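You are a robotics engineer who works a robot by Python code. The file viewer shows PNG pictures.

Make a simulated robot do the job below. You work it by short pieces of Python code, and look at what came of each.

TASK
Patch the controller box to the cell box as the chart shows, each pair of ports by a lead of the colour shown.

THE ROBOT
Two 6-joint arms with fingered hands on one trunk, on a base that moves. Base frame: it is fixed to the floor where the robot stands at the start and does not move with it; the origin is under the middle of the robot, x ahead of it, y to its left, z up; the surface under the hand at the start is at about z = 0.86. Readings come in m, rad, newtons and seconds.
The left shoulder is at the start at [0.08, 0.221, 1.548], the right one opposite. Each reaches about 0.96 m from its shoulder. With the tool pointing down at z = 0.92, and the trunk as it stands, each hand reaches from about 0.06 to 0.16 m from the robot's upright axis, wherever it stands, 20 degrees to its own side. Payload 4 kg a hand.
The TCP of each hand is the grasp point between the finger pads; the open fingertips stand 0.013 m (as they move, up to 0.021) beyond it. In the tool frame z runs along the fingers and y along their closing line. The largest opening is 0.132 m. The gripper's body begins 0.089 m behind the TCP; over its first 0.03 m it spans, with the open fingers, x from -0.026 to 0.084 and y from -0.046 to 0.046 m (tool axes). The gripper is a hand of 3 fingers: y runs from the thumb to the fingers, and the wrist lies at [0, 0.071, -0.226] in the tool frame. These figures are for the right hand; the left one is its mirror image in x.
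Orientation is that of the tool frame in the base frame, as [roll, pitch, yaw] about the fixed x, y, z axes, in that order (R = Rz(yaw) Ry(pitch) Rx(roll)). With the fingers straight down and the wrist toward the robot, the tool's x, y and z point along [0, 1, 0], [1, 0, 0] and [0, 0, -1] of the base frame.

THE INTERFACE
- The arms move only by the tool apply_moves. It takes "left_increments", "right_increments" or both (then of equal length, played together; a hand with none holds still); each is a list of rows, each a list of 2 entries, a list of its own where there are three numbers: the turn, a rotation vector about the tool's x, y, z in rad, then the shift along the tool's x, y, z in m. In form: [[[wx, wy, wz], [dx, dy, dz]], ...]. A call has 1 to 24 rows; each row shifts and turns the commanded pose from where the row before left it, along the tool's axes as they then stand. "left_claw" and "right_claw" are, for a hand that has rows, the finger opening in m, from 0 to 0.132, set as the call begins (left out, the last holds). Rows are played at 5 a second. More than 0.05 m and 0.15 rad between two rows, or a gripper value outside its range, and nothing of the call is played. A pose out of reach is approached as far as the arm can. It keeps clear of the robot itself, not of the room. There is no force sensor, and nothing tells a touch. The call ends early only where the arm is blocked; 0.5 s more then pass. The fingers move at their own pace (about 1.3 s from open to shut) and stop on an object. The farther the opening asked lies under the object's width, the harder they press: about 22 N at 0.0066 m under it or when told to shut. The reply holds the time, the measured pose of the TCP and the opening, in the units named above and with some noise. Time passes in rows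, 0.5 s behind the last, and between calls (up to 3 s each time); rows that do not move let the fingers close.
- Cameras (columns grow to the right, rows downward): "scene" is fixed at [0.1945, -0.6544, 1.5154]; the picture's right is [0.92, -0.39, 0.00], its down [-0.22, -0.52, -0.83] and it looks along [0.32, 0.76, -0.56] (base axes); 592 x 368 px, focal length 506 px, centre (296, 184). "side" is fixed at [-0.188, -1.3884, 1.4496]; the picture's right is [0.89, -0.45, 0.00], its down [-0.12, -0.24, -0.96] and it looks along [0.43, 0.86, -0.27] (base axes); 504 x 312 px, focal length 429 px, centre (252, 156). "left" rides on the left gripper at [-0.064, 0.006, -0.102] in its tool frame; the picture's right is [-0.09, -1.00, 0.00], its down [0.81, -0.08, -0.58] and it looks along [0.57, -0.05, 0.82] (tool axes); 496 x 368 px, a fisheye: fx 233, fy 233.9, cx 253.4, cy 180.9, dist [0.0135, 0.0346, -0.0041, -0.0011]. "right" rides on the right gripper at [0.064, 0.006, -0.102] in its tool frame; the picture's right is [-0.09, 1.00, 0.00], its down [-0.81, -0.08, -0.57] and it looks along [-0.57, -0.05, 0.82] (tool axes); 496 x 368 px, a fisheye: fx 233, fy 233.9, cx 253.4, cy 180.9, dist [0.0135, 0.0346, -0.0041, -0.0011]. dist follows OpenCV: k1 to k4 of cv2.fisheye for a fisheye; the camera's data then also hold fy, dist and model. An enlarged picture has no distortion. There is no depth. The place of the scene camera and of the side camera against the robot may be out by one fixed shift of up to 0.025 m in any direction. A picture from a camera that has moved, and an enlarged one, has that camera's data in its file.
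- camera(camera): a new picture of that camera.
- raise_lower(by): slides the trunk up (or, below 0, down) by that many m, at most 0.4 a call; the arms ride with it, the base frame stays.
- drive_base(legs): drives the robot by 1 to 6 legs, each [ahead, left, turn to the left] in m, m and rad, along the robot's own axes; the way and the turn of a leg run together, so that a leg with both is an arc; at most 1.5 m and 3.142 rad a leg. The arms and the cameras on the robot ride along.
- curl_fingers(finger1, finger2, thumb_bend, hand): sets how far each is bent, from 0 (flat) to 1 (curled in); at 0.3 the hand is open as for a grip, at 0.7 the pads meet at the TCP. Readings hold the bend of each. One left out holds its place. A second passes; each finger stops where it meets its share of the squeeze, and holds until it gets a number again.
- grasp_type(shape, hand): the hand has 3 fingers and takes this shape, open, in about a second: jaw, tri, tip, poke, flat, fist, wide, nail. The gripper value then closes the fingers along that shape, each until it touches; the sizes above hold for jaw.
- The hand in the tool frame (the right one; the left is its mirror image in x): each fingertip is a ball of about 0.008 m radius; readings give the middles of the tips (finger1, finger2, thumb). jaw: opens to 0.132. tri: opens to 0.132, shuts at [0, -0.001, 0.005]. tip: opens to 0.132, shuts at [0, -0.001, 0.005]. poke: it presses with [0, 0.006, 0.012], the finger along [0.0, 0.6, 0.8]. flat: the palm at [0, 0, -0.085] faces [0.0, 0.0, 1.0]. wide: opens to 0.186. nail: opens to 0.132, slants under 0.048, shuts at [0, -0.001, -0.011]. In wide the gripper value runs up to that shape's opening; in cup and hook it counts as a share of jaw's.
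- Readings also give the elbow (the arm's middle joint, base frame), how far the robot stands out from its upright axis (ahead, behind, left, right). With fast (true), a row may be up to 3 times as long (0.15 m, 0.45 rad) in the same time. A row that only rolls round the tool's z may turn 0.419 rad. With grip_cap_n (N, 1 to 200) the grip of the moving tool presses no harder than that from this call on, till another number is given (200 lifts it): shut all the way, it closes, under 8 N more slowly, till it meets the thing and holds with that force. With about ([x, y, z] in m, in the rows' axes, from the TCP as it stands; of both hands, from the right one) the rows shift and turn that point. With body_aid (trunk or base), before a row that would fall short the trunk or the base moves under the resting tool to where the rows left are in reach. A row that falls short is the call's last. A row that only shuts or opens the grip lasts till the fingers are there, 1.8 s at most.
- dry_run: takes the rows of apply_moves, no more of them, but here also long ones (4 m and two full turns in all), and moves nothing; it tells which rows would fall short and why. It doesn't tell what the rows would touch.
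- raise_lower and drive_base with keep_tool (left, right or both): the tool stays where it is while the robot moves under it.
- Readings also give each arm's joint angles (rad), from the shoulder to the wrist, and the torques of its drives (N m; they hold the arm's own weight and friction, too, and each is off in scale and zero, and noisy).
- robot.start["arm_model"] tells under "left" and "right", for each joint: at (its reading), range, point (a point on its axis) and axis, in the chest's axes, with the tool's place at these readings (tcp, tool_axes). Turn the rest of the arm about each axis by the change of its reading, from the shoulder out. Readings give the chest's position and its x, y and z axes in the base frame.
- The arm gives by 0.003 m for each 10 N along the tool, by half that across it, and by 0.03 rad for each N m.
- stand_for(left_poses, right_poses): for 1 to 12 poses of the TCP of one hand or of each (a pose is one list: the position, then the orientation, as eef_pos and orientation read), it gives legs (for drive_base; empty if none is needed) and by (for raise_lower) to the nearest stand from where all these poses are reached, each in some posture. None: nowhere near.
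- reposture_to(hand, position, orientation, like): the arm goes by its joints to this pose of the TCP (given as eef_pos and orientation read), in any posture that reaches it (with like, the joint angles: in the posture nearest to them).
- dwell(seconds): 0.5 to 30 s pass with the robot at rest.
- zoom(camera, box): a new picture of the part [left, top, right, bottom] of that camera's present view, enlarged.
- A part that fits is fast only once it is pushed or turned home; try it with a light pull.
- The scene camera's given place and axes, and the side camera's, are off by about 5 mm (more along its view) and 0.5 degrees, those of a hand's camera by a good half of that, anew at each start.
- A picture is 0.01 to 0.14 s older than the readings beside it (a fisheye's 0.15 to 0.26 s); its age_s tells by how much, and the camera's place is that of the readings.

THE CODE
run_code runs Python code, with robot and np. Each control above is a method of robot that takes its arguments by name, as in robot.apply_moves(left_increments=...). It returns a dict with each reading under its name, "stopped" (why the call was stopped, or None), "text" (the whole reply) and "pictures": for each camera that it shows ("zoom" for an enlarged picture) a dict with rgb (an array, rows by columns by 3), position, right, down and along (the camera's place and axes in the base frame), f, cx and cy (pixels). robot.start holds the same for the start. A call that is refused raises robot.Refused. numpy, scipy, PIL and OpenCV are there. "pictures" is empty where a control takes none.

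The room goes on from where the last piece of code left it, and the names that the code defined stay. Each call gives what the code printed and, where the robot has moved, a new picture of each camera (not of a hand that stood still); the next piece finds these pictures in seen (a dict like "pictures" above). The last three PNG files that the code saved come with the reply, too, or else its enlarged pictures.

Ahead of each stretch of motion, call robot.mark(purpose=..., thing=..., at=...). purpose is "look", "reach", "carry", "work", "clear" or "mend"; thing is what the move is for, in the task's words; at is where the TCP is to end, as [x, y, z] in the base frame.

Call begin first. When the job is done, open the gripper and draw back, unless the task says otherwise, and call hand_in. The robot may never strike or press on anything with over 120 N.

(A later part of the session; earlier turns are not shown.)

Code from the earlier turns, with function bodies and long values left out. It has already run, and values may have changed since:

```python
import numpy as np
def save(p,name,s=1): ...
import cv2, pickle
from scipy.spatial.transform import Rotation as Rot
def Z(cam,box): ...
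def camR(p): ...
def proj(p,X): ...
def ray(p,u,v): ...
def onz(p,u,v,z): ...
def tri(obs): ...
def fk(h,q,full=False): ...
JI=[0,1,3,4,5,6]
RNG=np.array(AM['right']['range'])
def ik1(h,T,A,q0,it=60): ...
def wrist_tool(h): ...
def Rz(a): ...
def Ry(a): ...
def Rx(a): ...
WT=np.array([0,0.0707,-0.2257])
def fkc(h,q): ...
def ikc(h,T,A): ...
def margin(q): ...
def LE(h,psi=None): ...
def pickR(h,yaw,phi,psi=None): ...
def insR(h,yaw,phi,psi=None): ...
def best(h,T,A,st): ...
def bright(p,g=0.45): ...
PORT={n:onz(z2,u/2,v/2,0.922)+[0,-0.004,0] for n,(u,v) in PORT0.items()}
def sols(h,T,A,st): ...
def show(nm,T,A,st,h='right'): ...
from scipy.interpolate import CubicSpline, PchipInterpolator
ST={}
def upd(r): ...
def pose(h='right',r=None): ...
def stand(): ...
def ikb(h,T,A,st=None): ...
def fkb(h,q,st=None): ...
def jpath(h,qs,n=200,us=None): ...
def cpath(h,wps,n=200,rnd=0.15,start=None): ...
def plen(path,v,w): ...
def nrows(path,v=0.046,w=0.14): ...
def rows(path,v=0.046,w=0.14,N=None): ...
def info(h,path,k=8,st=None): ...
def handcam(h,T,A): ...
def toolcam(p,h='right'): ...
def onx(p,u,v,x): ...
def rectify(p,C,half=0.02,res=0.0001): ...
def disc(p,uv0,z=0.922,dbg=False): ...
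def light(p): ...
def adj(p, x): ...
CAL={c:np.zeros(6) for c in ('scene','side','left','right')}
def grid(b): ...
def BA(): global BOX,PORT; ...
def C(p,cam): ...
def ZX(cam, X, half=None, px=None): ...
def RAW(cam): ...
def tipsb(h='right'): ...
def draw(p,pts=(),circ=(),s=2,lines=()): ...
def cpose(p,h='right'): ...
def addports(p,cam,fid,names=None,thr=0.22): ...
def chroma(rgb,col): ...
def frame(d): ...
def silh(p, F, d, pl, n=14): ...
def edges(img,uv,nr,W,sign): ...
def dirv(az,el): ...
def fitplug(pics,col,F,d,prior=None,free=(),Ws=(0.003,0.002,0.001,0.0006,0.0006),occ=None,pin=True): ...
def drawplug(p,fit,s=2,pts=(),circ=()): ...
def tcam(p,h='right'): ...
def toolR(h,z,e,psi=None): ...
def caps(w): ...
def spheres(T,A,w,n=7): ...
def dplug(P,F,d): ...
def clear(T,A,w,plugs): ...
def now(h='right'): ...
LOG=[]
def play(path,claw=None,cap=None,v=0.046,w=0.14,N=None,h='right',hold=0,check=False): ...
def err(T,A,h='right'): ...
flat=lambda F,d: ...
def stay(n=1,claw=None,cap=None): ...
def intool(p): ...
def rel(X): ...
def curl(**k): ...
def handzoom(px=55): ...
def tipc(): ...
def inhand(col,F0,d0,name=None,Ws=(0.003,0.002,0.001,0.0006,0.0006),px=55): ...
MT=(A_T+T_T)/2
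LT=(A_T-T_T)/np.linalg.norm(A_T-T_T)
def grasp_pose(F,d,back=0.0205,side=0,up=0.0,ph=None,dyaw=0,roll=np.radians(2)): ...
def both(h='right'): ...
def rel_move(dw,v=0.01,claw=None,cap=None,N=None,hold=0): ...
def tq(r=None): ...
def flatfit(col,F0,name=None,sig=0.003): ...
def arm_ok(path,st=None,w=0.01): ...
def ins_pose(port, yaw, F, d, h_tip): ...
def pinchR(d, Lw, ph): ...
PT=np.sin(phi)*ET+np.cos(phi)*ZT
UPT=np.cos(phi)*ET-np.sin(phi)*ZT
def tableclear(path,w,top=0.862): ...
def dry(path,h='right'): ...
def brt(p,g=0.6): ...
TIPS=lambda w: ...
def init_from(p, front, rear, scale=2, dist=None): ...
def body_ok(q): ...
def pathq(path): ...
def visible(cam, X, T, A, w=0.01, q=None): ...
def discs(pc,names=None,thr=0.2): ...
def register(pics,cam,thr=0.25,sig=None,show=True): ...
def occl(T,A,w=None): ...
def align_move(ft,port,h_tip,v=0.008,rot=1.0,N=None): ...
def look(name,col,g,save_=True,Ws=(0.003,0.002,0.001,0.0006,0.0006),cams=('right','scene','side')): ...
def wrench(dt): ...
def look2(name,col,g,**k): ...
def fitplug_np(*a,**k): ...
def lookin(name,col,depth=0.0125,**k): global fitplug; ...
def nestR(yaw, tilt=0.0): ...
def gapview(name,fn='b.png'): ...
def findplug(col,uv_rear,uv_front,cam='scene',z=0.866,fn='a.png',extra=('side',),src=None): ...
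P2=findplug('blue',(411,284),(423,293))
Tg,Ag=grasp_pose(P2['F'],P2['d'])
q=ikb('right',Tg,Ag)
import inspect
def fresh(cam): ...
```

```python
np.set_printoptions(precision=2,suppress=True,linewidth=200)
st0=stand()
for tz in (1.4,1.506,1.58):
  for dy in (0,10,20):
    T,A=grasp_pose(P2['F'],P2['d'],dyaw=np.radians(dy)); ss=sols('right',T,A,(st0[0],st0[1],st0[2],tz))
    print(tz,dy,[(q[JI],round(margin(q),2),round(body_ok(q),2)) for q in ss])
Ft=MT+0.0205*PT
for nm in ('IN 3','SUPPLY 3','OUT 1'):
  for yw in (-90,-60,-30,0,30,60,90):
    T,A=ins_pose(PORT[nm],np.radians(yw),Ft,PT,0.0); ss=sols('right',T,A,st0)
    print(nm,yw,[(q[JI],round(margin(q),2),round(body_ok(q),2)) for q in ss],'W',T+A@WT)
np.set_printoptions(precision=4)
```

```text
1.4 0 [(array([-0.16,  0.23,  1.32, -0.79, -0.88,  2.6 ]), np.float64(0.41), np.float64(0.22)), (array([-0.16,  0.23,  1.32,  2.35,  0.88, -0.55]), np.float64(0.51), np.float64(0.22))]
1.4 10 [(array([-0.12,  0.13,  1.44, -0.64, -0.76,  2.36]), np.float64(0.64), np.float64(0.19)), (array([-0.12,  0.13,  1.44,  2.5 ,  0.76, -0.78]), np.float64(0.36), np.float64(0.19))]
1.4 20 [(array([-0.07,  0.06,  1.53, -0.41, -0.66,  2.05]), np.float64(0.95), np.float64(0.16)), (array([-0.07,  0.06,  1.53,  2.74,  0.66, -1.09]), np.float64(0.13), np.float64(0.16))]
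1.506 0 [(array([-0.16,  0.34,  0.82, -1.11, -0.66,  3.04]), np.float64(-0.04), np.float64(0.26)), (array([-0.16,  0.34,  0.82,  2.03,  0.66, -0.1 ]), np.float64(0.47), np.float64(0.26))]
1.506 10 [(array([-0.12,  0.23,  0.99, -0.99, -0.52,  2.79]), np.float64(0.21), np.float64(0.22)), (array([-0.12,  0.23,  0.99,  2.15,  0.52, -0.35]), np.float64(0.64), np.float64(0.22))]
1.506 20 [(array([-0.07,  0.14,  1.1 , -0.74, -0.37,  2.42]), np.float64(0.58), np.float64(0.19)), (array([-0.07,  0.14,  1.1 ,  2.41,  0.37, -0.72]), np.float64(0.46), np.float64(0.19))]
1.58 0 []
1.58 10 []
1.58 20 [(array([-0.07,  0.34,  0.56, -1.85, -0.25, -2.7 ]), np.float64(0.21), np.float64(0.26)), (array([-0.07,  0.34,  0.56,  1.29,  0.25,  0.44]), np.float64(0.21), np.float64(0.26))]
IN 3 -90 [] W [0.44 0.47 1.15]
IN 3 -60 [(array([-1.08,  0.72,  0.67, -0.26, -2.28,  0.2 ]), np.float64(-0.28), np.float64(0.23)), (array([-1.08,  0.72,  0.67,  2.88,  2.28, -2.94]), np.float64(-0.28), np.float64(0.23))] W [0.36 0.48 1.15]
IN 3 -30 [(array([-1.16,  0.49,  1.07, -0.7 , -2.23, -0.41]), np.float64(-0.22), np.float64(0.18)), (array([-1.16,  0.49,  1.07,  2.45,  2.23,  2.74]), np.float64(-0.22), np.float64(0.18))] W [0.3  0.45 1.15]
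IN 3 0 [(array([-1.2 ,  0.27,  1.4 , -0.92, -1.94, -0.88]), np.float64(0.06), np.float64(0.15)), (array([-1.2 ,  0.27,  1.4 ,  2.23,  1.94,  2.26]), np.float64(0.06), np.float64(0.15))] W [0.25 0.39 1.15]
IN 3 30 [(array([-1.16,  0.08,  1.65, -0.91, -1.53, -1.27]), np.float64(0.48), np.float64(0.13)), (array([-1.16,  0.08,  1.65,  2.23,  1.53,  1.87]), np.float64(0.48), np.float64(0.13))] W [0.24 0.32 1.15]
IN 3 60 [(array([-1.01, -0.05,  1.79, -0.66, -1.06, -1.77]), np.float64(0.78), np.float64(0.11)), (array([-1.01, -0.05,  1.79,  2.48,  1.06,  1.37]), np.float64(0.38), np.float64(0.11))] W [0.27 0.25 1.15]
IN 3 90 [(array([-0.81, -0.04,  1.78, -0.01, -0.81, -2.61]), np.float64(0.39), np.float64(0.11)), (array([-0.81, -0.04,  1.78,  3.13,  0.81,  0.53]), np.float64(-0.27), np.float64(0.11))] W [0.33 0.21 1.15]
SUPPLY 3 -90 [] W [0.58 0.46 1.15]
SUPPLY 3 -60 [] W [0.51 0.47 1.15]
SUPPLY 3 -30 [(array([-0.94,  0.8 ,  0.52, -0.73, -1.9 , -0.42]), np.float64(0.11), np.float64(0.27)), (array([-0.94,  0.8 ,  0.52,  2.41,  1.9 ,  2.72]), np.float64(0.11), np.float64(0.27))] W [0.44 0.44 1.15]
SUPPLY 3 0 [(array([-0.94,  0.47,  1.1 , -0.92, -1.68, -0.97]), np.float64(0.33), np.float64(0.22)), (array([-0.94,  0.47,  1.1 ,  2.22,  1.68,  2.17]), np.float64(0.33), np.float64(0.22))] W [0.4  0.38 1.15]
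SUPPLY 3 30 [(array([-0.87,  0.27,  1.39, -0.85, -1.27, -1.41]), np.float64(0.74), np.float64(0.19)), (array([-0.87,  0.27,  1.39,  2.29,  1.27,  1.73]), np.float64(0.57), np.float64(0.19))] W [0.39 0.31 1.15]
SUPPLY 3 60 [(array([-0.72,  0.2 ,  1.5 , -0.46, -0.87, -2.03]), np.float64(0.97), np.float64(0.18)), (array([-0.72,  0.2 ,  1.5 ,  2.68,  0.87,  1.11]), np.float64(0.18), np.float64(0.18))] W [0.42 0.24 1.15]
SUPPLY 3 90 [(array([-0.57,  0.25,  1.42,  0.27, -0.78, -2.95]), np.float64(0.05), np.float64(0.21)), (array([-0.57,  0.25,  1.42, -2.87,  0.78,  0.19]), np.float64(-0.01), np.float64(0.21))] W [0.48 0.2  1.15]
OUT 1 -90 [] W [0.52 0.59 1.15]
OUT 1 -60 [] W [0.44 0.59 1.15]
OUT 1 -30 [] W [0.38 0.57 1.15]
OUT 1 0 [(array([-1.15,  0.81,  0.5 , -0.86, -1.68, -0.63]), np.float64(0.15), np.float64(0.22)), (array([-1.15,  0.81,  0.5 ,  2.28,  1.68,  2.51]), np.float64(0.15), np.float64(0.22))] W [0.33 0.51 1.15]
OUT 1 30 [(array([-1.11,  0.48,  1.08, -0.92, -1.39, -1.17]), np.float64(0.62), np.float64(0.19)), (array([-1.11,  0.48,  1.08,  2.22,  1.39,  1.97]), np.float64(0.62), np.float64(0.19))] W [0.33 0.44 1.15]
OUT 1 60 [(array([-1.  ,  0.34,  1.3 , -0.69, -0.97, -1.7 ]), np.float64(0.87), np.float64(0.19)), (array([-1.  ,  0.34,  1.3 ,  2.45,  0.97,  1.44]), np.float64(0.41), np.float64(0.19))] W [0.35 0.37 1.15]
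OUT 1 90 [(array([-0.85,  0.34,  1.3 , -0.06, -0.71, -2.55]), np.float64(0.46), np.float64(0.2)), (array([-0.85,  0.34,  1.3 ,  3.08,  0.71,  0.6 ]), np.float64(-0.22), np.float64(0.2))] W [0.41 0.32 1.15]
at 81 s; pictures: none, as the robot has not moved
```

```python
np.set_printoptions(precision=4,suppress=True,linewidth=220)
for i,r in enumerate(LOG):
    if 'right_eef_pos' in r:
        print(i,round(r['time'],1),r['right_eef_pos'],r['right_gripper_width'],r['right_shape'],r['right_bend'],rel(r['right_fingertips'])[1:].round(1).tolist(),tq(r).round(1).tolist())
```

```text
0 13.6 [0.8433, -0.1606, 0.8915] 0.0165 tip [0.65, 0.65, 0.66] [[0.3, 19.0, 2.4], [-0.5, -17.9, -1.1]] [1.4, 20.2, 8.0, 0.6, 0.5, -0.0]
1 15.1 [0.8439, -0.16, 0.8786] 0.0177 tip [0.65, 0.65, 0.65] [[0.3, 19.0, 2.4], [-1.2, -16.8, -0.0]] [2.8, 16.3, 5.0, -0.3, 0.2, 0.4]
2 16.4 [0.8424, -0.1615, 0.8752] 0.0033 tip [0.74, 0.68, 0.75] [[0.7, 14.0, -1.5], [-1.8, -7.1, 4.5]] [1.3, 17.6, 6.9, 0.2, 0.1, 0.2]
3 17.5 [0.8433, -0.1639, 0.8819] 0.0309 fingers [0.64, 0.67, 0.6] [[1.2, 14.8, -0.3], [-2.2, -25.8, -5.6]] [-1.2, 11.6, 2.1, -0.1, -1.3, 0.5]
4 18.9 [0.8429, -0.1611, 0.8787] 0.0171 fingers [0.64, 0.68, 0.7] [[0.2, 11.8, -0.4], [2.8, -11.9, -0.1]] [2.3, 16.1, 5.7, -0.2, 0.2, 0.4]
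5 20.4 [0.8372, -0.162, 0.9041] 0.0164 fingers [0.64, 0.7, 0.7] [[-0.9, 11.8, -2.3], [3.2, -11.4, -0.0]] [1.5, 20.2, 7.8, 0.6, 0.6, -0.1]
6 21.4 [0.8325, -0.1617, 0.9382] 0.0164 fingers [0.64, 0.69, 0.7] [[-0.2, 12.2, -0.4], [3.2, -11.4, -0.0]] [1.6, 20.1, 8.2, 0.6, 0.5, 0.0]
7 24.7 [0.833, -0.1615, 0.9388] 0.0208 nail [0.7, 0.7, 0.49] [[-14.0, 19.0, 9.1], [-16.3, -19.4, 4.8]] [1.3, 19.7, 7.9, 0.6, 0.6, -0.0]
8 28.4 [0.833, -0.1615, 0.9388] 0.0169 tip [0.66, 0.66, 0.65] [[0.5, 17.2, 1.3], [-0.3, -16.6, -0.9]] [1.3, 19.8, 7.9, 0.6, 0.6, -0.0]
9 29.5 [0.8421, -0.1589, 0.8925] 0.0163 tip [0.66, 0.65, 0.65] [[0.5, 17.2, 1.3], [-1.4, -18.0, -0.5]] [1.4, 19.7, 7.8, 0.6, 0.7, -0.1]
10 30.9 [0.8441, -0.1584, 0.8766] 0.0159 tip [0.66, 0.65, 0.65] [[0.5, 17.2, 1.3], [-0.9, -15.0, -0.4]] [1.6, 17.1, 5.6, 0.0, 0.2, 0.2]
11 31.8 [0.8458, -0.1584, 0.8768] 0.0063 tip [0.7, 0.68, 0.69] [[0.4, 13.9, 0.4], [0.4, -11.7, 1.8]] [1.8, 16.4, 5.8, 0.0, 0.1, 0.4]
12 33.0 [0.8433, -0.1581, 0.8884] 0.0052 tip [0.7, 0.68, 0.69] [[0.4, 13.9, 0.4], [-0.1, -12.0, 1.2]] [1.5, 20.4, 8.2, 0.5, 0.5, -0.0]
13 37.8 [0.8434, -0.1581, 0.8888] 0.0112 fingers [0.68, 0.68, 0.68] [[-0.6, 12.6, -0.0], [0.0, -12.0, 1.2]] [1.4, 20.0, 8.0, 0.6, 0.6, -0.0]
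14 41.3 [0.6003, -0.0598, 0.9665] 0.0116 fingers [0.67, 0.68, 0.68] [[-0.6, 12.6, -0.0], [0.0, -12.0, 1.2]] [1.0, 9.4, 7.2, 0.0, 0.8, 0.1]
15 53.2 [0.2485, -0.1678, 0.8564] 0.0299 tip [0.61, 0.61, 0.61] [[1.4, 23.5, 4.3], [-1.2, -22.8, -4.4]] [1.0, -1.4, 6.9, -0.6, 0.1, 0.1]
16 54.4 [0.2643, -0.1723, 0.8327] 0.0218 tip [0.64, 0.63, 0.63] [[0.9, 19.9, 2.0], [-0.2, -19.4, -1.7]] [1.0, -1.6, 6.7, -0.7, 0.1, 0.1]
17 55.0 [0.2641, -0.1731, 0.8302] 0.0218 tip [0.63, 0.63, 0.63] [[0.9, 19.9, 2.0], [-1.1, -20.2, -2.6]] [1.6, -0.6, 6.7, -0.7, 0.1, 0.1]
18 56.4 [0.2642, -0.1731, 0.8302] 0.0106 fingers [0.63, 0.65, 0.74] [[2.4, 16.2, -0.0], [-0.5, -6.1, 5.6]] [1.5, -1.5, 7.0, -0.6, 0.1, 0.0]
19 59.7 [0.3904, -0.4212, 1.0536] 0.0092 fingers [0.63, 0.65, 0.77] [[2.4, 16.2, -0.0], [-2.1, -3.7, 5.9]] [1.0, 11.7, 7.2, -0.8, 0.4, 0.2]
20 63.6 [0.4682, 0.1222, 0.9706] 0.0091 fingers [0.63, 0.65, 0.77] [[2.4, 16.2, -0.0], [-2.1, -3.2, 6.8]] [1.8, 3.5, 7.9, -0.5, 0.7, 0.2]
21 64.9 [0.4716, 0.1224, 0.9539] 0.0091 fingers [0.63, 0.65, 0.77] [[2.4, 16.2, -0.0], [-2.1, -3.2, 6.8]] [0.8, 3.5, 7.8, -0.6, 0.7, 0.2]
22 66.8 [0.4706, 0.1205, 0.9482] 0.0091 fingers [0.63, 0.65, 0.78] [[2.4, 16.2, -0.0], [-2.7, -3.2, 7.1]] [1.5, 2.2, 6.6, -0.4, 0.3, 0.0]
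23 68.0 [0.4717, 0.1219, 0.9424] 0.0088 fingers [0.63, 0.65, 0.79] [[2.4, 16.2, -0.0], [-2.2, -2.6, 8.0]] [1.2, -0.4, 2.6, 0.3, -0.4, -0.4]
24 70.1 [0.4728, 0.1245, 0.9366] 0.0145 fingers [0.63, 0.7, 0.71] [[-0.5, 10.2, -1.7], [1.2, -7.9, 2.1]] [2.8, -2.6, 2.5, -1.0, -1.6, -0.6]
25 73.4 [0.4674, 0.1281, 0.9493] 0.0302 tip [0.61, 0.61, 0.61] [[1.3, 24.2, 4.4], [-1.3, -23.8, -4.7]] [1.3, 10.7, 7.2, -0.5, 0.1, 0.0]
26 73.9 [0.4694, 0.1285, 0.9496] 0.0302 tip [0.61, 0.61, 0.61] [[1.3, 24.2, 4.4], [-1.3, -23.8, -4.7]] [1.6, 10.9, 7.3, -0.5, 0.3, 0.0]
27 75.8 [0.4715, 0.1273, 0.9489] 0.0004 tip [0.73, 0.68, 0.71] [[-0.2, 14.5, 0.4], [0.3, -6.0, 4.0]] [0.0, 10.1, 7.9, 0.2, -0.1, -0.0]
28 78.0 [0.4708, 0.1271, 0.9477] 0.0008 tip [0.74, 0.68, 0.72] [[-1.3, 13.8, 0.5], [-0.3, -5.5, 4.3]] [-0.8, 5.8, 3.2, 1.7, -0.2, -0.0]
29 78.8 [0.4732, 0.126, 0.946] 0.0008 tip [0.74, 0.68, 0.72] [[-1.3, 13.8, 0.5], [-0.7, -4.4, 5.2]] [1.2, 7.0, 4.3, 0.2, -0.1, -0.0]
30 79.7 [0.4749, 0.1247, 0.9416] 0.0008 tip [0.74, 0.69, 0.73] [[-2.1, 13.2, -0.3], [-1.6, -3.8, 5.8]] [0.5, 5.2, 4.0, 0.3, -0.2, -0.1]
31 80.1 [0.4743, 0.1237, 0.9409] 0.0007 tip [0.74, 0.71, 0.74] [[-2.4, 10.4, -0.6], [-0.5, -2.6, 6.5]] [0.7, 4.6, 3.2, 0.8, -0.2, -0.1]
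32 81.1 [0.4739, 0.1233, 0.9421] 0.0 tip [0.73, 0.71, 0.74] [[-2.4, 10.4, -0.6], [-0.5, -2.6, 6.5]] [0.2, 11.2, 9.2, -0.5, -0.4, -0.2]
at 81 s; pictures: none, as the robot has not moved
```

```python
OBST={'cell':([0.335,0.095,0.86],[0.61,0.29,0.921]),'ctrl':([0.32,0.29,0.86],[0.61,0.50,0.921]),'chart':([0.62,0.10,0.86],[0.88,0.52,1.14]),'table':([0.297,-1.5,0.5],[0.92,0.52,0.86]),'back':([0.915,-2,0],[2,2,3]),'left':([-2,0.515,0],[2,2,3])}
def armpts(t,a,w,st=None,q=None):
    P,R,N=spheres(t,a,w,5); q=ikb('right',t,a,st) if q is None else q
    if q is not None:
        _,_,E,W=fkb('right',q,st); P=np.r_[P,np.linspace(E,W,8)]; R=np.r_[R,[0.075,0.065,0.06,0.055,0.05,0.05,0.055,0.058]]; N=np.r_[N,['fore']*8]
    return P,R,N
def check(path,w=0.016,st=None,step=4,skip=0):
    o={}; mm=9; bo=9; q5=-9
    for i,(t,a) in list(enumerate(path))[skip::step]+[(len(path)-1,path[-1])]:
        q=ikb('right',t,a,st)
        if q is None: return 'unreachable at %d'%i
        mm=min(mm,margin(q)); bo=min(bo,body_ok(q)); q5=max(q5,q[5]); P,R,N=armpts(t,a,w,st,q)
        for k,(lo,hi) in OBST.items():
            c=np.linalg.norm(np.maximum(np.maximum(np.array(lo)-P,P-hi),0),axis=1)-R; j=c.argmin()
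            if k not in o or c[j]*1e3<o[k][0]: o[k]=(round(float(c[j])*1e3),str(N[j]),i)
    return 'margin %.2f body %.2f q5max %.2f rows %d '%(mm,bo,q5,nrows(path))+str({k:v for k,v in o.items() if v[0]<60})
def trace(path,k=9):
    for i in np.linspace(0,len(path)-1,k).astype(int):
        t,a=path[i]; q=ikb('right',t,a); print(i,t.round(3),'z',a[:,2].round(2),'W',(t+a@WT).round(2),None if q is None else q[JI].round(2))
T,A=both()
Tg,Ag=grasp_pose(P2['F'],P2['d'],roll=np.radians(3))
q1=ikb('right',T+[0,0,0.045]+0.008*A[:,0],A); q2=ikb('right',T+[0,0,0.11]+0.04*A[:,0],A)
q3=ikb('right',Tg+[0,0,0.10],Ag)
pth=jpath('right',[q1,q2,q3]); print(check(pth,0.03)); trace(pth,14)
print(Ag@LT,Ag@UPT)
```

```text
margin 0.01 body 0.17 q5max -0.86 rows 36 {'cell': (7, 'A0', 0), 'chart': (3, 'B1', 128)}
0 [0.474 0.123 0.942] z [-0.01 -0.01 -1.  ] W [0.44 0.18 1.17] [-0.59  0.14  1.63 -0.71 -1.75 -1.68]
15 [0.468 0.116 0.998] z [-0.01 -0.01 -1.  ] W [0.43 0.18 1.22] [-0.59  0.14  1.79 -0.74 -1.87 -1.79]
30 [0.446 0.103 1.047] z [-0.01 -0.01 -1.  ] W [0.41 0.16 1.27] [-0.59  0.12  1.97 -0.78 -1.98 -1.91]
45 [0.446 0.101 1.051] z [ 0. -0. -1.] W [0.41 0.16 1.28] [-0.59  0.11  1.98 -0.79 -1.99 -1.9 ]
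61 [0.457 0.101 1.051] z [ 0.06  0.02 -1.  ] W [0.41 0.16 1.28] [-0.58  0.11  1.98 -0.8  -1.98 -1.8 ]
76 [0.478 0.101 1.052] z [ 0.17  0.06 -0.98] W [0.42 0.15 1.27] [-0.56  0.11  1.97 -0.8  -1.96 -1.64]
91 [0.509 0.097 1.055] z [ 0.33  0.08 -0.94] W [0.42 0.15 1.27] [-0.54  0.12  1.96 -0.8  -1.92 -1.41]
107 [0.553 0.086 1.064] z [ 0.55  0.07 -0.83] W [0.43 0.14 1.26] [-0.5   0.12  1.93 -0.81 -1.86 -1.07]
122 [0.599 0.064 1.081] z [ 0.75  0.   -0.66] W [0.45 0.13 1.25] [-0.46  0.13  1.88 -0.81 -1.78 -0.68]
137 [0.641 0.028 1.103] z [ 0.9  -0.15 -0.41] W [0.46 0.11 1.23] [-0.42  0.14  1.82 -0.81 -1.67 -0.21]
153 [ 0.667 -0.025  1.124] z [ 0.91 -0.41 -0.12] W [0.48 0.1  1.21] [-0.36  0.15  1.73 -0.81 -1.52  0.39]
168 [ 0.668 -0.084  1.122] z [ 0.73 -0.68  0.05] W [0.5  0.08 1.18] [-0.3   0.17  1.62 -0.81 -1.35  1.03]
183 [ 0.652 -0.135  1.077] z [ 0.44 -0.9  -0.03] W [0.52 0.05 1.14] [-0.23  0.19  1.48 -0.81 -1.13  1.76]
199 [ 0.64  -0.158  0.976] z [ 0.2  -0.88 -0.42] W [0.53 0.02 1.1 ] [-0.16  0.22  1.3  -0.81 -0.86  2.63]
[-0.9696 -0.239  -0.0523] [-0.0508 -0.0125  0.9986]
at 81 s; pictures: none, as the robot has not moved
```

```python
def dens(P,n):
    P=np.array(P,float); s=np.r_[0,np.cumsum(np.linalg.norm(np.diff(P,axis=0),axis=1))]; return PchipInterpolator(s,P)(np.linspace(0,s[-1],n))
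def cable3d(p1,uv1,p2,uv2,n=40):
    a=dens(uv1,n); b=dens(uv2,4*n); r1=np.array([ray(p1,*u) for u in a]); r2=np.array([ray(p2,*u) for u in b]); o1,o2=np.array(p1['position']),np.array(p2['position'])
    N=np.cross(r1[:,None],r2[None]); D=np.abs(N@(o2-o1))/np.linalg.norm(N,axis=2); D=D+0.01*np.abs(np.linspace(0,1,n)[:,None]-np.linspace(0,1,4*n)[None])
    Cc=D.copy(); B=np.zeros(D.shape,int)
    for i in range(1,n):
        m=np.minimum.accumulate(Cc[i-1]); idx=np.zeros(4*n,int)
        for j in range(1,4*n): idx[j]=j if Cc[i-1][j]<=m[j-1] else idx[j-1]
        Cc[i]+=m; B[i]=idx
    j=Cc[-1].argmin(); out=[]
    for i in range(n-1,-1,-1):
        t=np.linalg.lstsq(np.c_[r1[i],-r2[j]],o2-o1,rcond=None)[0]; out.append(o1+t[0]*r1[i]); j=B[i][j]
    return np.array(out[::-1])
s_=fresh('scene'); l_=fresh('left') if 'left' in CAL else robot.camera(camera='left')['pictures']['left']
cb=cable3d(s_,np.array([(530,345),(550,322),(580,317),(610,323),(660,365),(700,430),(740,490),(790,540),(822,565)])/2,l_,np.array([(505,333),(530,332),(570,322),(610,316),(635,328),(660,360),(690,393)])/2)
print(cb[::3].round(3))
CABLES={'8':cb}
def cabclear(path,w,cabs,st=None,step=4,skip=0):
    X=np.concatenate(cabs); m=(9,'',0)
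    for i,(t,a) in list(enumerate(path))[skip::step]:
        P,R,N=spheres(t,a,w,5); c=(np.linalg.norm(P[:,None]-X[None],axis=2)-R[:,None]).min(1)-0.00175; j=c.argmin()
        if c[j]<m[0]: m=(round(float(c[j]),4),str(N[j]),i)
    return m
q1=ikb('right',T+[0,0,0.035]+0.008*A[:,0],A)
for q2 in ([-0.50,0.07,0,1.92,-0.75,-1.88,-1.6],[-0.45,0.04,0,1.93,-0.8,-1.88,-1.55],[-0.42,0.02,0,1.92,-0.8,-1.85,-1.45]):
  for q2b in ([-0.22,0.07,0,1.8,-0.9,-1.65,0.2],[-0.25,0.08,0,1.75,-0.9,-1.55,0.4]):
    pth=jpath('right',[q1,np.array(q2),np.array(q2b),q3]); print(check(pth,0.03,skip=12),cabclear(pth,0.03,[cb],skip=40))
trace(pth,14)
print(cabclear([(Tg+[0,0,h],Ag) for h in (0.02,)],0.016,[cb]),cabclear([(Tg,Ag)],0.016,[cb[:-5]]))
```

```text
[[ 0.473  0.138  0.967]
 [ 0.497  0.14   0.987]
 [ 0.527  0.13   0.99 ]
 [ 0.556  0.12   0.98 ]
 [ 0.578  0.105  0.962]
 [ 0.595  0.088  0.939]
 [ 0.605  0.068  0.916]
 [ 0.611  0.042  0.897]
 [ 0.615  0.014  0.881]
 [ 0.617 -0.019  0.872]
 [ 0.618 -0.055  0.869]
 [ 0.623 -0.087  0.866]
 [ 0.63  -0.118  0.864]
 [ 0.637 -0.148  0.864]]
margin 0.13 body 0.16 q5max -0.86 rows 35 {'cell': (46, 'B0', 12)} (0.0411, 'A0', 40)
margin 0.13 body 0.16 q5max -0.86 rows 35 {'cell': (46, 'A0', 12), 'chart': (57, 'A1', 64)} (0.0389, 'A0', 40)
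margin 0.13 body 0.15 q5max -0.86 rows 35 {'cell': (46, 'A0', 12)} (0.0593, 'A1', 40)
margin 0.13 body 0.15 q5max -0.86 rows 35 {'cell': (45, 'A0', 12)} (0.0585, 'A1', 40)
margin 0.16 body 0.14 q5max -0.86 rows 35 {'cell': (45, 'B0', 12)} (0.0599, 'A1', 40)
margin 0.16 body 0.14 q5max -0.86 rows 35 {'cell': (45, 'A0', 12)} (0.0594, 'A1', 40)
0 [0.474 0.123 0.942] z [-0.01 -0.01 -1.  ] W [0.44 0.18 1.17] [-0.59  0.14  1.63 -0.71 -1.75 -1.68]
15 [0.475 0.113 0.986] z [ 0.02  0.   -1.  ] W [0.44 0.17 1.21] [-0.57  0.13  1.76 -0.74 -1.83 -1.74]
30 [0.483 0.065 0.998] z [ 0.14  0.02 -0.99] W [0.43 0.13 1.22] [-0.48  0.06  1.87 -0.77 -1.84 -1.61]
45 [0.498 0.024 1.003] z [ 0.27 -0.   -0.96] W [0.43 0.09 1.22] [-0.41  0.03  1.91 -0.81 -1.85 -1.41]
61 [ 0.54  -0.004  1.016] z [ 0.5  -0.06 -0.86] W [0.44 0.08 1.21] [-0.35  0.03  1.89 -0.84 -1.81 -1.07]
76 [ 0.586 -0.038  1.041] z [ 0.73 -0.18 -0.66] W [0.45 0.07 1.21] [-0.31  0.05  1.85 -0.87 -1.74 -0.62]
91 [ 0.62  -0.075  1.075] z [ 0.85 -0.36 -0.38] W [0.47 0.05 1.2 ] [-0.28  0.06  1.8  -0.89 -1.65 -0.13]
107 [ 0.634 -0.11   1.104] z [ 0.83 -0.54 -0.12] W [0.48 0.05 1.19] [-0.25  0.08  1.75 -0.9  -1.56  0.36]
122 [ 0.635 -0.135  1.116] z [ 0.73 -0.68  0.03] W [0.49 0.04 1.18] [-0.23  0.1   1.69 -0.9  -1.47  0.75]
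137 [ 0.631 -0.157  1.115] z [ 0.59 -0.8   0.1 ] W [0.5  0.03 1.16] [-0.21  0.12  1.63 -0.89 -1.37  1.13]
153 [ 0.626 -0.173  1.098] z [ 0.43 -0.9   0.08] W [0.51 0.03 1.15] [-0.19  0.14  1.56 -0.88 -1.25  1.54]
168 [ 0.625 -0.18   1.068] z [ 0.31 -0.95 -0.03] W [0.52 0.02 1.13] [-0.17  0.17  1.48 -0.87 -1.13  1.9 ]
183 [ 0.629 -0.177  1.027] z [ 0.23 -0.95 -0.2 ] W [0.53 0.02 1.12] [-0.16  0.19  1.4  -0.85 -1.    2.26]
199 [ 0.64  -0.158  0.976] z [ 0.2  -0.88 -0.42] W [0.53 0.02 1.1 ] [-0.16  0.22  1.3  -0.81 -0.86  2.63]
(0.0215, 'T0', 0) (0.0142, 'ball', 0)
at 81 s; pictures: none, as the robot has not moved
```

```python
def run(rw,claw=None,cap=None):
    kw={'right_increments':rw}
    if claw is not None: kw['right_claw']=claw
    if cap is not None: kw['grip_cap_n']=cap
    r=upd(robot.apply_moves(**kw)); LOG.append(r)
    if r['stopped']: print('STOPPED',r['stopped'],r['text'][:600])
    return r
Z0=[[0,0,0],[0,0,0]]
def split(path,nlast=24,v=0.046,w=0.14):
    for i in range(1,len(path)-2):
        if nrows(path[i:],v,w)<=nlast: return path[:i+1],path[i:]
def drychk(rw):
    d=robot.dry_run(right_increments=rw); ok='every row is in reach' in d['text']
    if not ok: print(d['text'][:700])
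    return ok
def trunk(by):
    r=upd(robot.raise_lower(by=by)); LOG.append(r)
    if r['stopped']: print('STOPPED',r['stopped'])
    return r
pa,pb=split(pth,23); print(len(pa),nrows(pa),nrows(pb),pa[-1][0])
vv=np.interp(np.arange(len(pa)-1),[0,12,30],[0.015,0.025,0.046])
ra=[Z0]+rows(pa,vv); print(len(ra),np.abs(np.array(ra)).max(0))
if drychk(ra):
    robot.mark(purpose='clear',thing='blue lead plug in HOME',at=pa[-1][0].tolist())
    r=run(ra,claw=0.03)
    q=np.array(ST['right_joint angles']); print(q)
    pb=jpath('right',[np.array(q2b),q3]) if len(pa)<100 else jpath('right',[q3]); print(check(pb,0.016),nrows(pb))
    rb=rows(pb)
    if len(rb)<=24 and not r['stopped'] and drychk(rb):
        robot.mark(purpose='reach',thing='free plug of the blue lead',at=Tg.tolist())
        run(rb,claw=0.016,cap=10); print(ST['right_joint angles'],err(Tg+[0,0,0.1],Ag),stand())
    gapview('HOME')
```

```text
82 14 23 [ 0.5999 -0.0498  1.0523]
16 [[0.0231 0.0982 0.1207]
 [0.0176 0.0262 0.0199]]
[-0.307  0.045  0.     1.854 -0.876 -1.717 -0.459]
margin 0.29 body 0.16 q5max -0.86 rows 23 {} 23
err mm [-1.09 -0.4  -0.01] deg [-0.06  0.01 -0.08] read-cam [-1.6 -0.4  3.2] w 0.0158 q [-0.157  0.202  1.344 -0.812 -0.869  2.621] chest [0.0054, 0.1636, 1.506]
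[-0.157, 0.202, 0.0, 1.344, -0.812, -0.869, 2.621] None (0.0054, 0.1636, 0.002, 1.506)
at 91 s; pictures: scene, right, side, b.png
```

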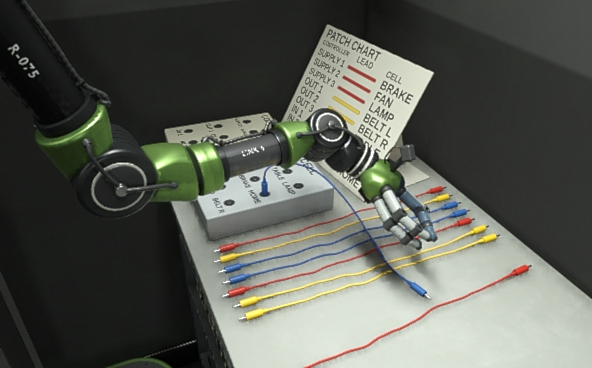

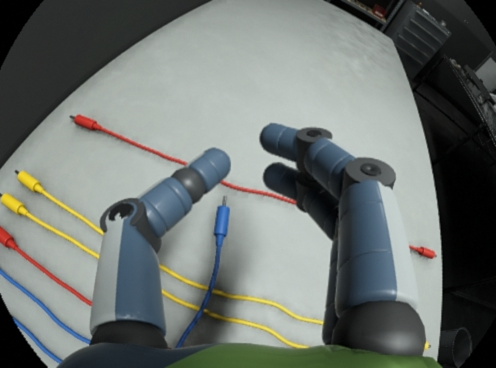

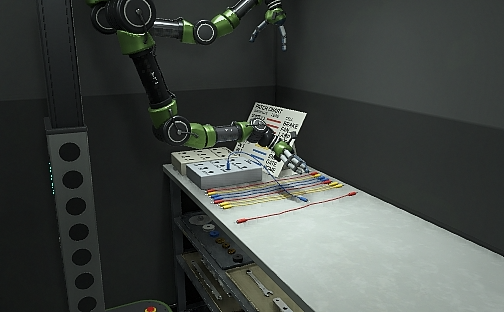

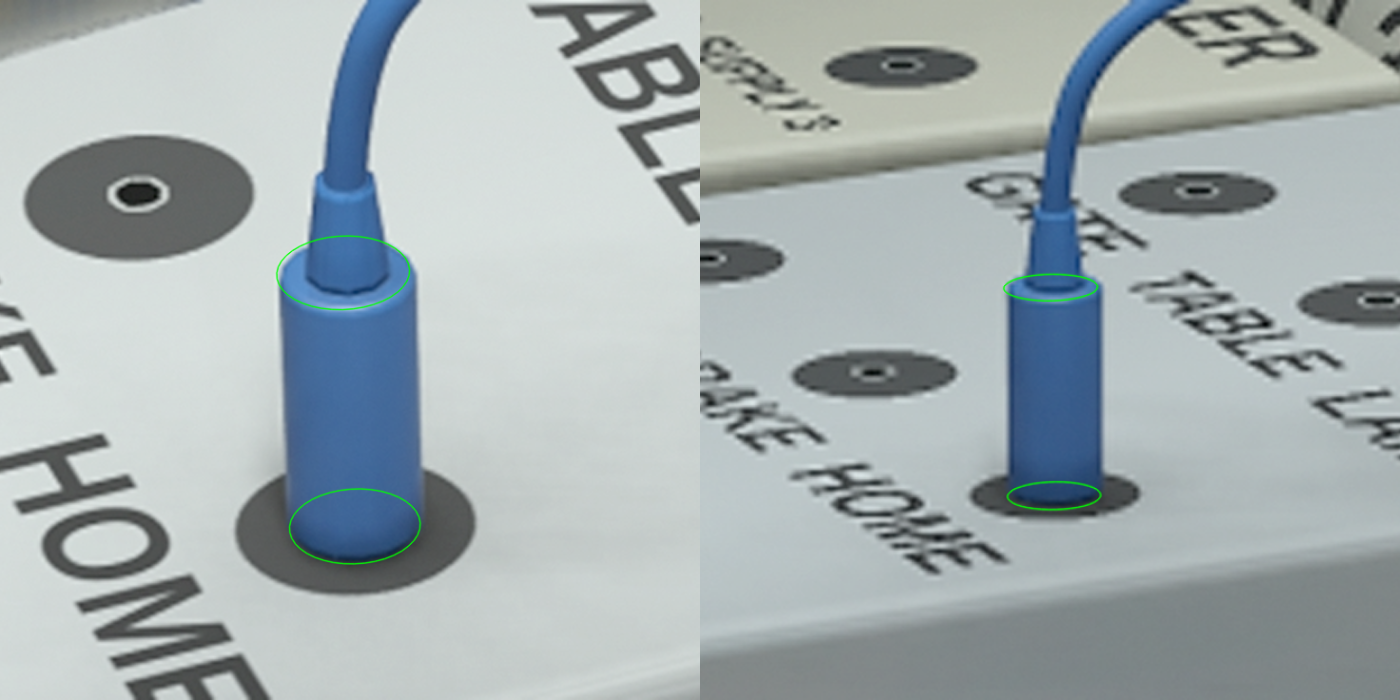

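```python
def fitfree(col,f0,cams=('scene','side'),Ws=(0.004,0.002,0.001,0.0006),fn=None,occ=None):
    c=f0['F']-0.012*f0['d']; pics=[C(ZX(k,c,px=(50 if k=='right' else None)),k) for k in cams]
    ft=fitplug(pics,col,f0['F'],f0['d'],prior=lambda F,d:[(F[2]-0.866)/(0.0005 if len(cams)>1 else 1e-4),d[2]/(0.04 if len(cams)>1 else 0.01)],Ws=Ws,occ=occ)
    print(cams,'F',ft['F'],'yaw %.1f'%np.degrees(np.arctan2(ft['d'][1],ft['d'][0])),'dz %.3f'%ft['d'][2],ft['inl'],ft['n'])
    if fn: save(np.hstack([cv2.resize(im,None,fx=600/im.shape[0],fy=600/im.shape[0]) for im in [drawplug(p,ft) for p in pics]]),fn)
    ft.pop('tg'); return ft
P2=fitfree('blue',P2,fn='a.png'); _=fitfree('blue',P2,('right',))
r=trunk(-0.08); print(stand(),ST['right_eef_pos'],ST['right_joint angles'])
T,A=both(); fh=fitfree('blue',P2,('right',),fn='b.png',occ=occl(T,A))
tn,an=now(); print('plug rel (cam frame)',rel(an.T@(fh['F']-tn)),np.degrees([(an.T@fh['d'])@LT,(an.T@fh['d'])@UPT]),'tq',tq())
```

```text
('scene', 'side') F [ 0.6405 -0.1837  0.8668] yaw -74.7 dz -0.024 96 118
('right',) F [ 0.6425 -0.1801  0.866 ] yaw -74.1 dz 0.007 36 49
(0.0046, 0.1642, 0.002, 1.4302) [0.6381, -0.1588, 0.8988] [-0.157, 0.206, 0.0, 1.33, -0.817, -0.862, 2.63]
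('right',) F [ 0.6436 -0.1823  0.866 ] yaw -75.5 dz -0.118 30 40
plug rel (cam frame) [ 22.08   1.3  -25.78] [-0.3048 -6.9622] tq [ 0.94 11.93  7.68 -0.75  0.52 -0.01]
at 92 s; pictures: scene, right, left, side, a.png, b.png
```

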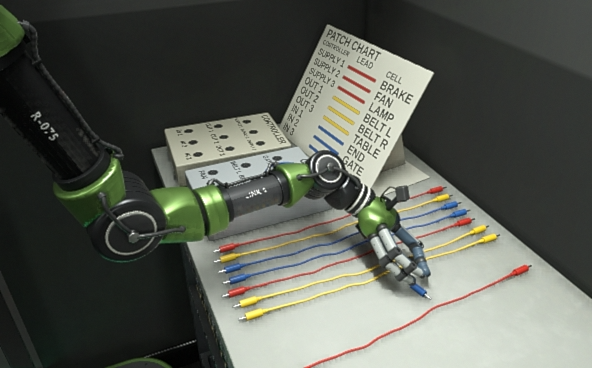

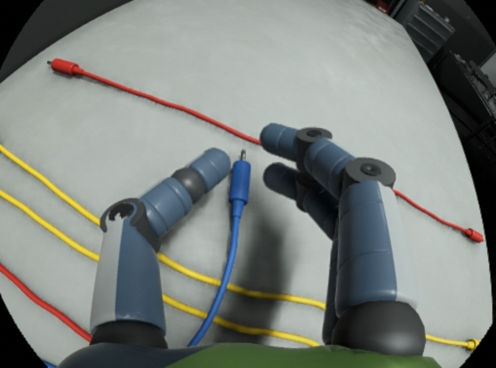

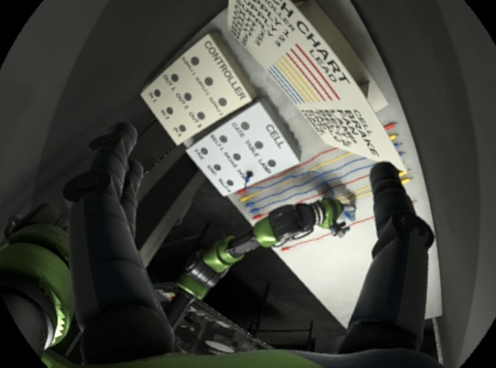

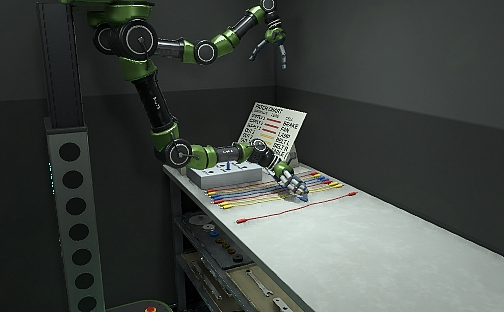

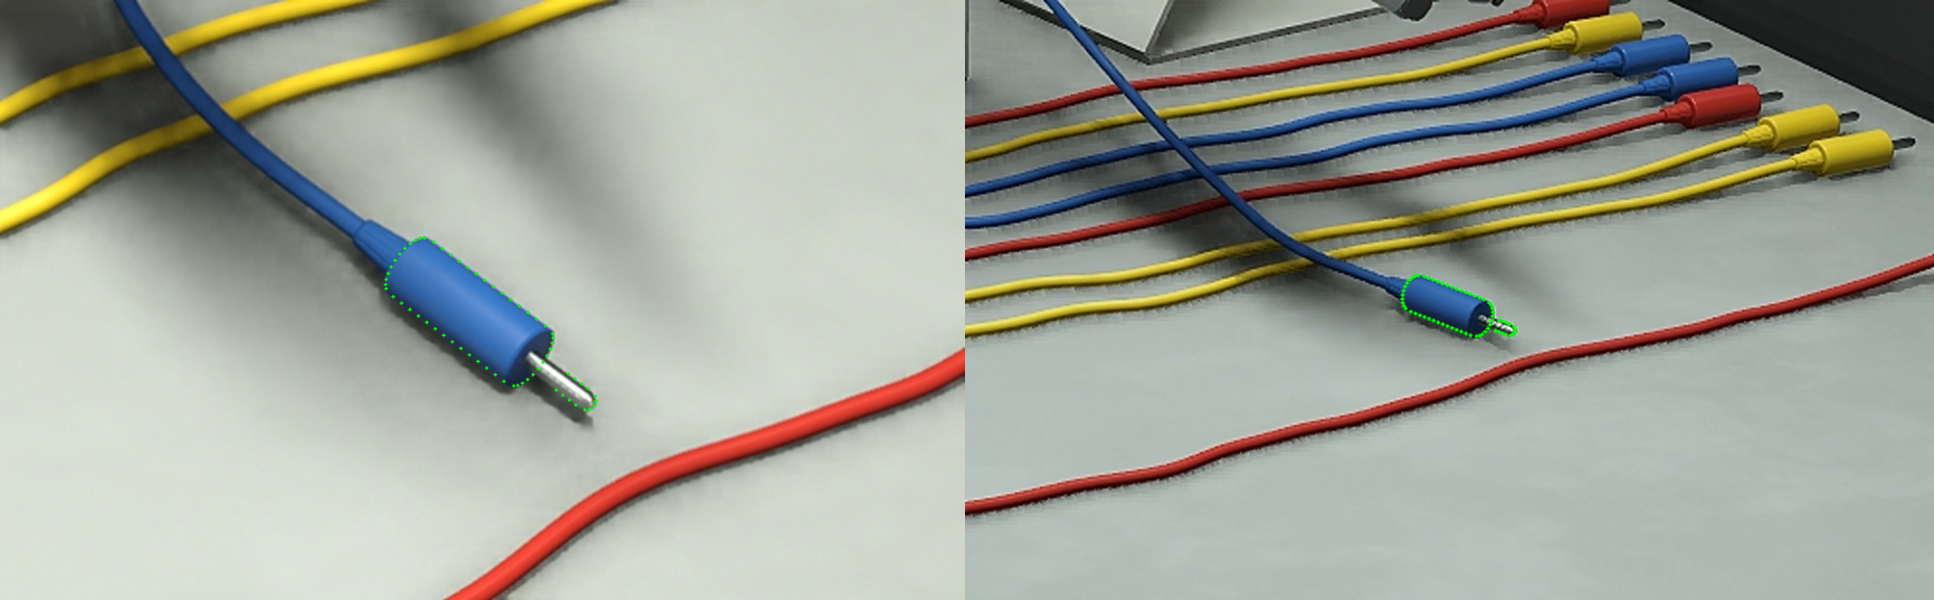

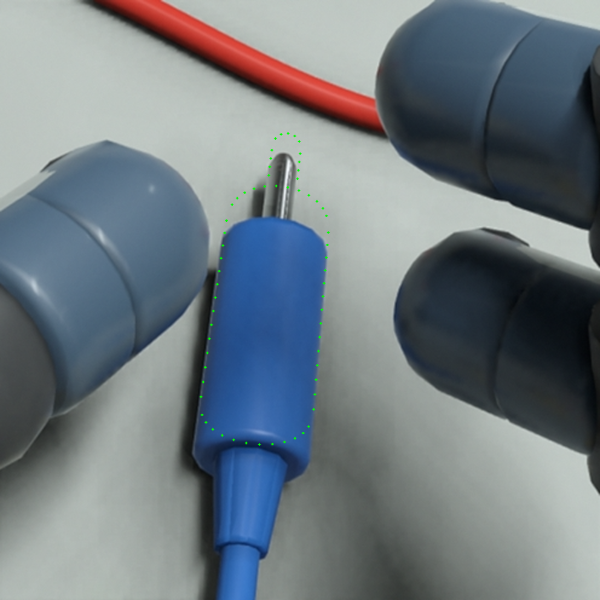

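```python
def cylpts(F,d,s0,s1,r,n=16):
    a,b=frame(d); th=np.linspace(0,2*np.pi,n,endpoint=False); ring=r*(np.outer(np.cos(th),a)+np.outer(np.sin(th),b))
    return np.r_[F+s0*d+ring,F+s1*d+ring]
def maskscore(p,ch,F,d,sc_):
    m=np.zeros(ch.shape,np.uint8)
    for s0,s1,r in((-0.028,0,0.006),(-0.039,-0.028,0.003)):
        uv=proj(p,cylpts(F,d,s0,s1,r))*sc_; cv2.fillConvexPoly(m,cv2.convexHull((uv*16-8).astype(np.int32)),1,cv2.LINE_8,4)
    return float(ch[m>0].sum())
def normch(p,col,F,d,occ=None,size=160):
    c=chroma(p['rgb'],col)/(p['rgb'].astype(np.float32).max(2)+25); sc_=size/c.shape[0]; c=cv2.resize(c,None,fx=sc_,fy=sc_,interpolation=cv2.INTER_AREA)
    top=np.percentile(c,98); c=np.clip((c-0.6*top)/(0.15*top),-1,1)
    if occ:
        for X,r in occ:
            u=proj(p,X)[0]*sc_; rr=np.linalg.norm(proj(p,X+p['right']*r)[0]*sc_-u); cv2.circle(c,(int(u[0]),int(u[1])),int(rr),0,-1)
    return c,sc_
def coarse(pics,col,F,d,axes,steps,occ=None,it=4):
    # pattern search of the plug's pose on the colour masks
    cs=[normch(p,col,F,d,occ) for p in pics]; F=np.array(F,float); d=np.array(d,float)
    def pose_(x):
        f=F.copy(); dd=d.copy()
        for xi,(k,v) in zip(x,axes):
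            if k=='t': f=f+xi*np.array(v)
            else:
                c=f-0.014*dd; dd=Rot.from_rotvec(xi*np.array(v)).apply(dd); f=c+0.014*dd
        return f,dd
    sco=lambda x:sum(maskscore(p,c,*pose_(x),s) for p,(c,s) in zip(pics,cs))
    x=np.zeros(len(axes)); b=sco(x); st_=np.array(steps,float)
    for k in range(it):
        for rep in range(4):
            ch_=False
            for i in range(len(x)):
                for m in(-2,-1,1,2):
                    y=x.copy(); y[i]+=m*st_[i]; s=sco(y)
                    if s>b: b,x,ch_=s,y,True
            if not ch_: break
        st_/=2
    return pose_(x)
def fitfree(col,f0,cams=('scene','side'),fn=None,occ=None,Ws=(0.0015,0.001,0.0006)):
    c=f0['F']-0.012*f0['d']; pics=[C(ZX(k,c,px=(50 if k=='right' else None)),k) for k in cams]
    d=np.array([f0['d'][0],f0['d'][1],0]); d/=np.linalg.norm(d); F=np.array([f0['F'][0],f0['F'][1],0.866])
    F,d=coarse(pics[:1],col,F,d,[('t',d),('t',np.cross([0,0,1],d)),('r',[0,0,1])],[0.003,0.002,0.08],occ)
    ft=fitplug(pics,col,F,d,prior=lambda F,d:[(F[2]-0.866)/(0.0005 if len(cams)>1 else 1e-5),d[2]/(0.04 if len(cams)>1 else 0.001)],Ws=Ws,occ=occ)
    print(cams,'F',ft['F'],'yaw %.1f'%np.degrees(np.arctan2(ft['d'][1],ft['d'][0])),'dz %.3f'%ft['d'][2],ft['inl'],ft['n'])
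    if fn: save(np.hstack([cv2.resize(im,None,fx=500/im.shape[0],fy=500/im.shape[0]) for im in [drawplug(p,ft) for p in pics]]),fn)
    ft.pop('tg'); ft['pics']=pics; return ft
fs=fitfree('blue',P2,('scene',),fn='a.png')
T,A=both(); fh=fitfree('blue',P2,('right',),fn='b.png',occ=occl(T,A))
tn,an=cpose(ZX('right',P2['F'],px=50)); print('plug rel (cam frame)',rel(an.T@(fh['F']-tn)),np.degrees([(an.T@fh['d'])@LT,(an.T@fh['d'])@UPT]),tn,T)
```

```text
('scene',) F [ 0.641  -0.1829  0.866 ] yaw -75.9 dz -0.000 47 60
('right',) F [ 0.6427 -0.1786  0.866 ] yaw -73.8 dz -0.000 43 62
plug rel (cam frame) [ 18.33   1.32 -25.78] [-2.3395 -0.3448] [ 0.6397 -0.1587  0.8989] [ 0.6389 -0.1587  0.8988]
at 92 s; pictures: a.png, b.png
```

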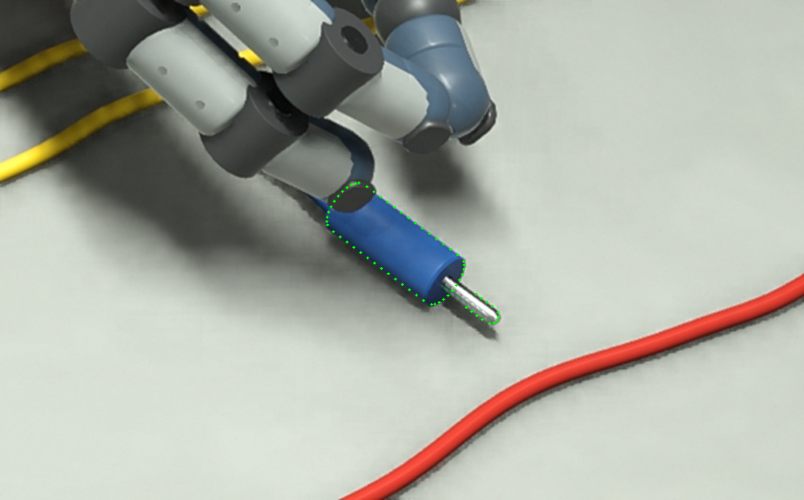

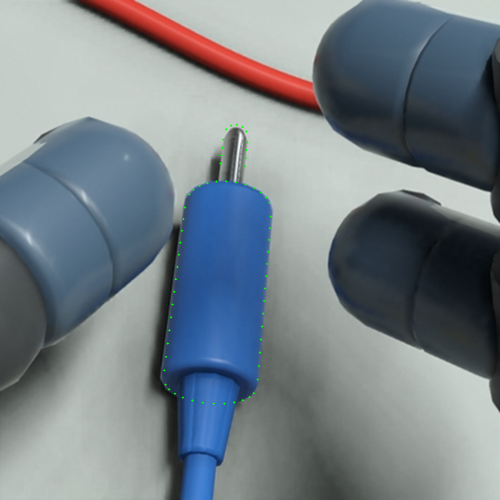

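```python
for k in range(3):
    p=C(ZX('right',fh['F']-0.012*fh['d'],px=42),'right'); tn,an=cpose(p)
    ft=fitplug([p],'blue',fh['F'],fh['d'],prior=lambda F,d:[d[2]/0.003],Ws=(0.002,0.001,0.0006,0.0006),occ=occl(T,A))
    print(ft['F'],ft['d'],ft['inl'],ft['n'])
    ft2=fitplug([p,C(ZX('scene',fh['F']),'scene')],'blue',ft['F'],ft['d'],prior=lambda F,d:[d[2]/0.003],Ws=(0.003,0.002,0.001,0.0006,0.0006))
    print('   both',ft2['F'],ft2['d'],ft2['inl'],ft2['n'])
save(drawplug(p,ft,circ=[(T+A@t,0.008) for t,_ in tipc()]),'a.png')
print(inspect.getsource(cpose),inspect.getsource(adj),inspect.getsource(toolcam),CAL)
```

```text
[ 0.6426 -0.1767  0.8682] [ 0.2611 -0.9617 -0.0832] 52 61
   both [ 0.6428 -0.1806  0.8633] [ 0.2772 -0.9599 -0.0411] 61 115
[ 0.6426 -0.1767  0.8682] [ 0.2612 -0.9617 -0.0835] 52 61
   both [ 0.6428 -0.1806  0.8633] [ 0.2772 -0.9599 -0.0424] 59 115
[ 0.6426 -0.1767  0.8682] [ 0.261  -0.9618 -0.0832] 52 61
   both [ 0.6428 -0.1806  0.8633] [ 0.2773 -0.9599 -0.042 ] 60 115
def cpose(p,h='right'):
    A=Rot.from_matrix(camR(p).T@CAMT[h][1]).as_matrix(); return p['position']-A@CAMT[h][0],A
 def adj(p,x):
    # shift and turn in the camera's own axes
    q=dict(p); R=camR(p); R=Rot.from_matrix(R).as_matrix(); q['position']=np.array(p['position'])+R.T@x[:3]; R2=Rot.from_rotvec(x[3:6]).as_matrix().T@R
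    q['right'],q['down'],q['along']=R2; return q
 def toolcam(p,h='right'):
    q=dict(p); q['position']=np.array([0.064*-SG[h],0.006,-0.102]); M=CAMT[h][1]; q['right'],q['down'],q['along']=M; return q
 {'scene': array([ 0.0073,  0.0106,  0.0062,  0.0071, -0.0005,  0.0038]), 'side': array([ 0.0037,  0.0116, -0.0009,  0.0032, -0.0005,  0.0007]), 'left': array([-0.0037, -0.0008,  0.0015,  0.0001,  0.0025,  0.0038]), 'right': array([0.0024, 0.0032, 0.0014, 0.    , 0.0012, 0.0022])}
at 92 s; pictures: a.png
```

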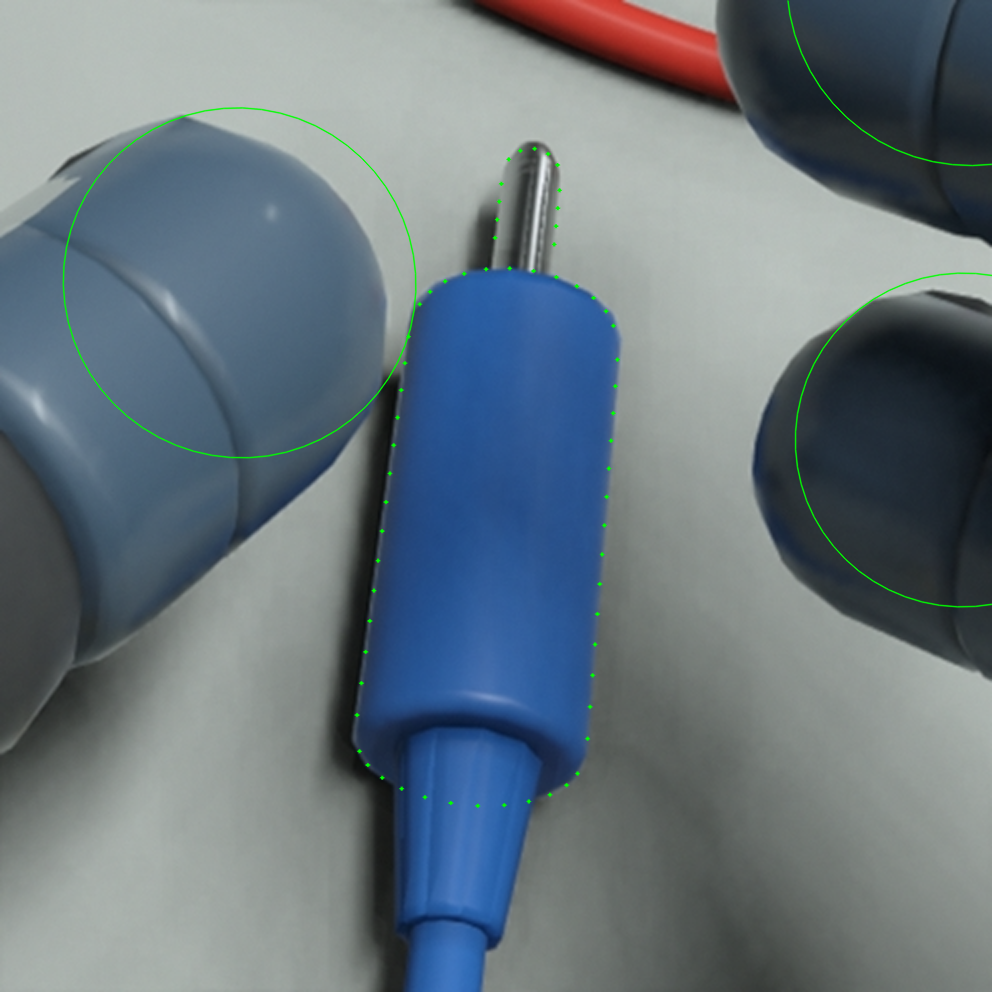

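```python
def tqm():
    return tq()
def descend(F,d,up=-0.0015,roll=3.5,side=0.0,back=0.0205,via=None,claw=None):
    T,A=both(); tn,an=now(); Tg,Ag=grasp_pose(F,d,back=back,side=side,up=up,roll=np.radians(roll))
    wps=[(Tg+[0,0,0.012],Ag),(Tg,Ag)] if T[2]-Tg[2]>0.017 else [(Tg,Ag)]
    p=cpath('right',wps,start=(tn,an)); z=np.array([t[2] for t,_ in p[1:]])-Tg[2]
    return run(rows(p,np.interp(z,[0.004,0.02,0.05],[0.006,0.012,0.03])),claw=claw),Tg,Ag
t0=tq(); Fh=np.array([0.6426,-0.1772,0.866]); dh=np.array([np.cos(np.radians(-74.5)),np.sin(np.radians(-74.5)),0])
r,Tg,Ag=descend(Fh,dh,side=0.0008)
print('force',wrench(tq()-t0),ST['right_eef_pos'],Tg)
f=flatfit('blue',MT+0.0205*PT-0.002*UPT,'a.png')
```

```text
force [-0.1069  2.108   4.7143] [0.6398, -0.1556, 0.8762] [ 0.6392 -0.1551  0.8742]
plug [21.27  1.9  -0.77] [ 0.2 -3.1] 43 53 tips [[9.6, 8.4, 21.8], [0.1, 17.4, 1.7], [-1.0, -17.2, -0.5]] z 0.8762 tq [2.09 9.63 5.54 0.11 0.06 0.33] w 0.0157
at 94 s; pictures: scene, right, side, a.png
```

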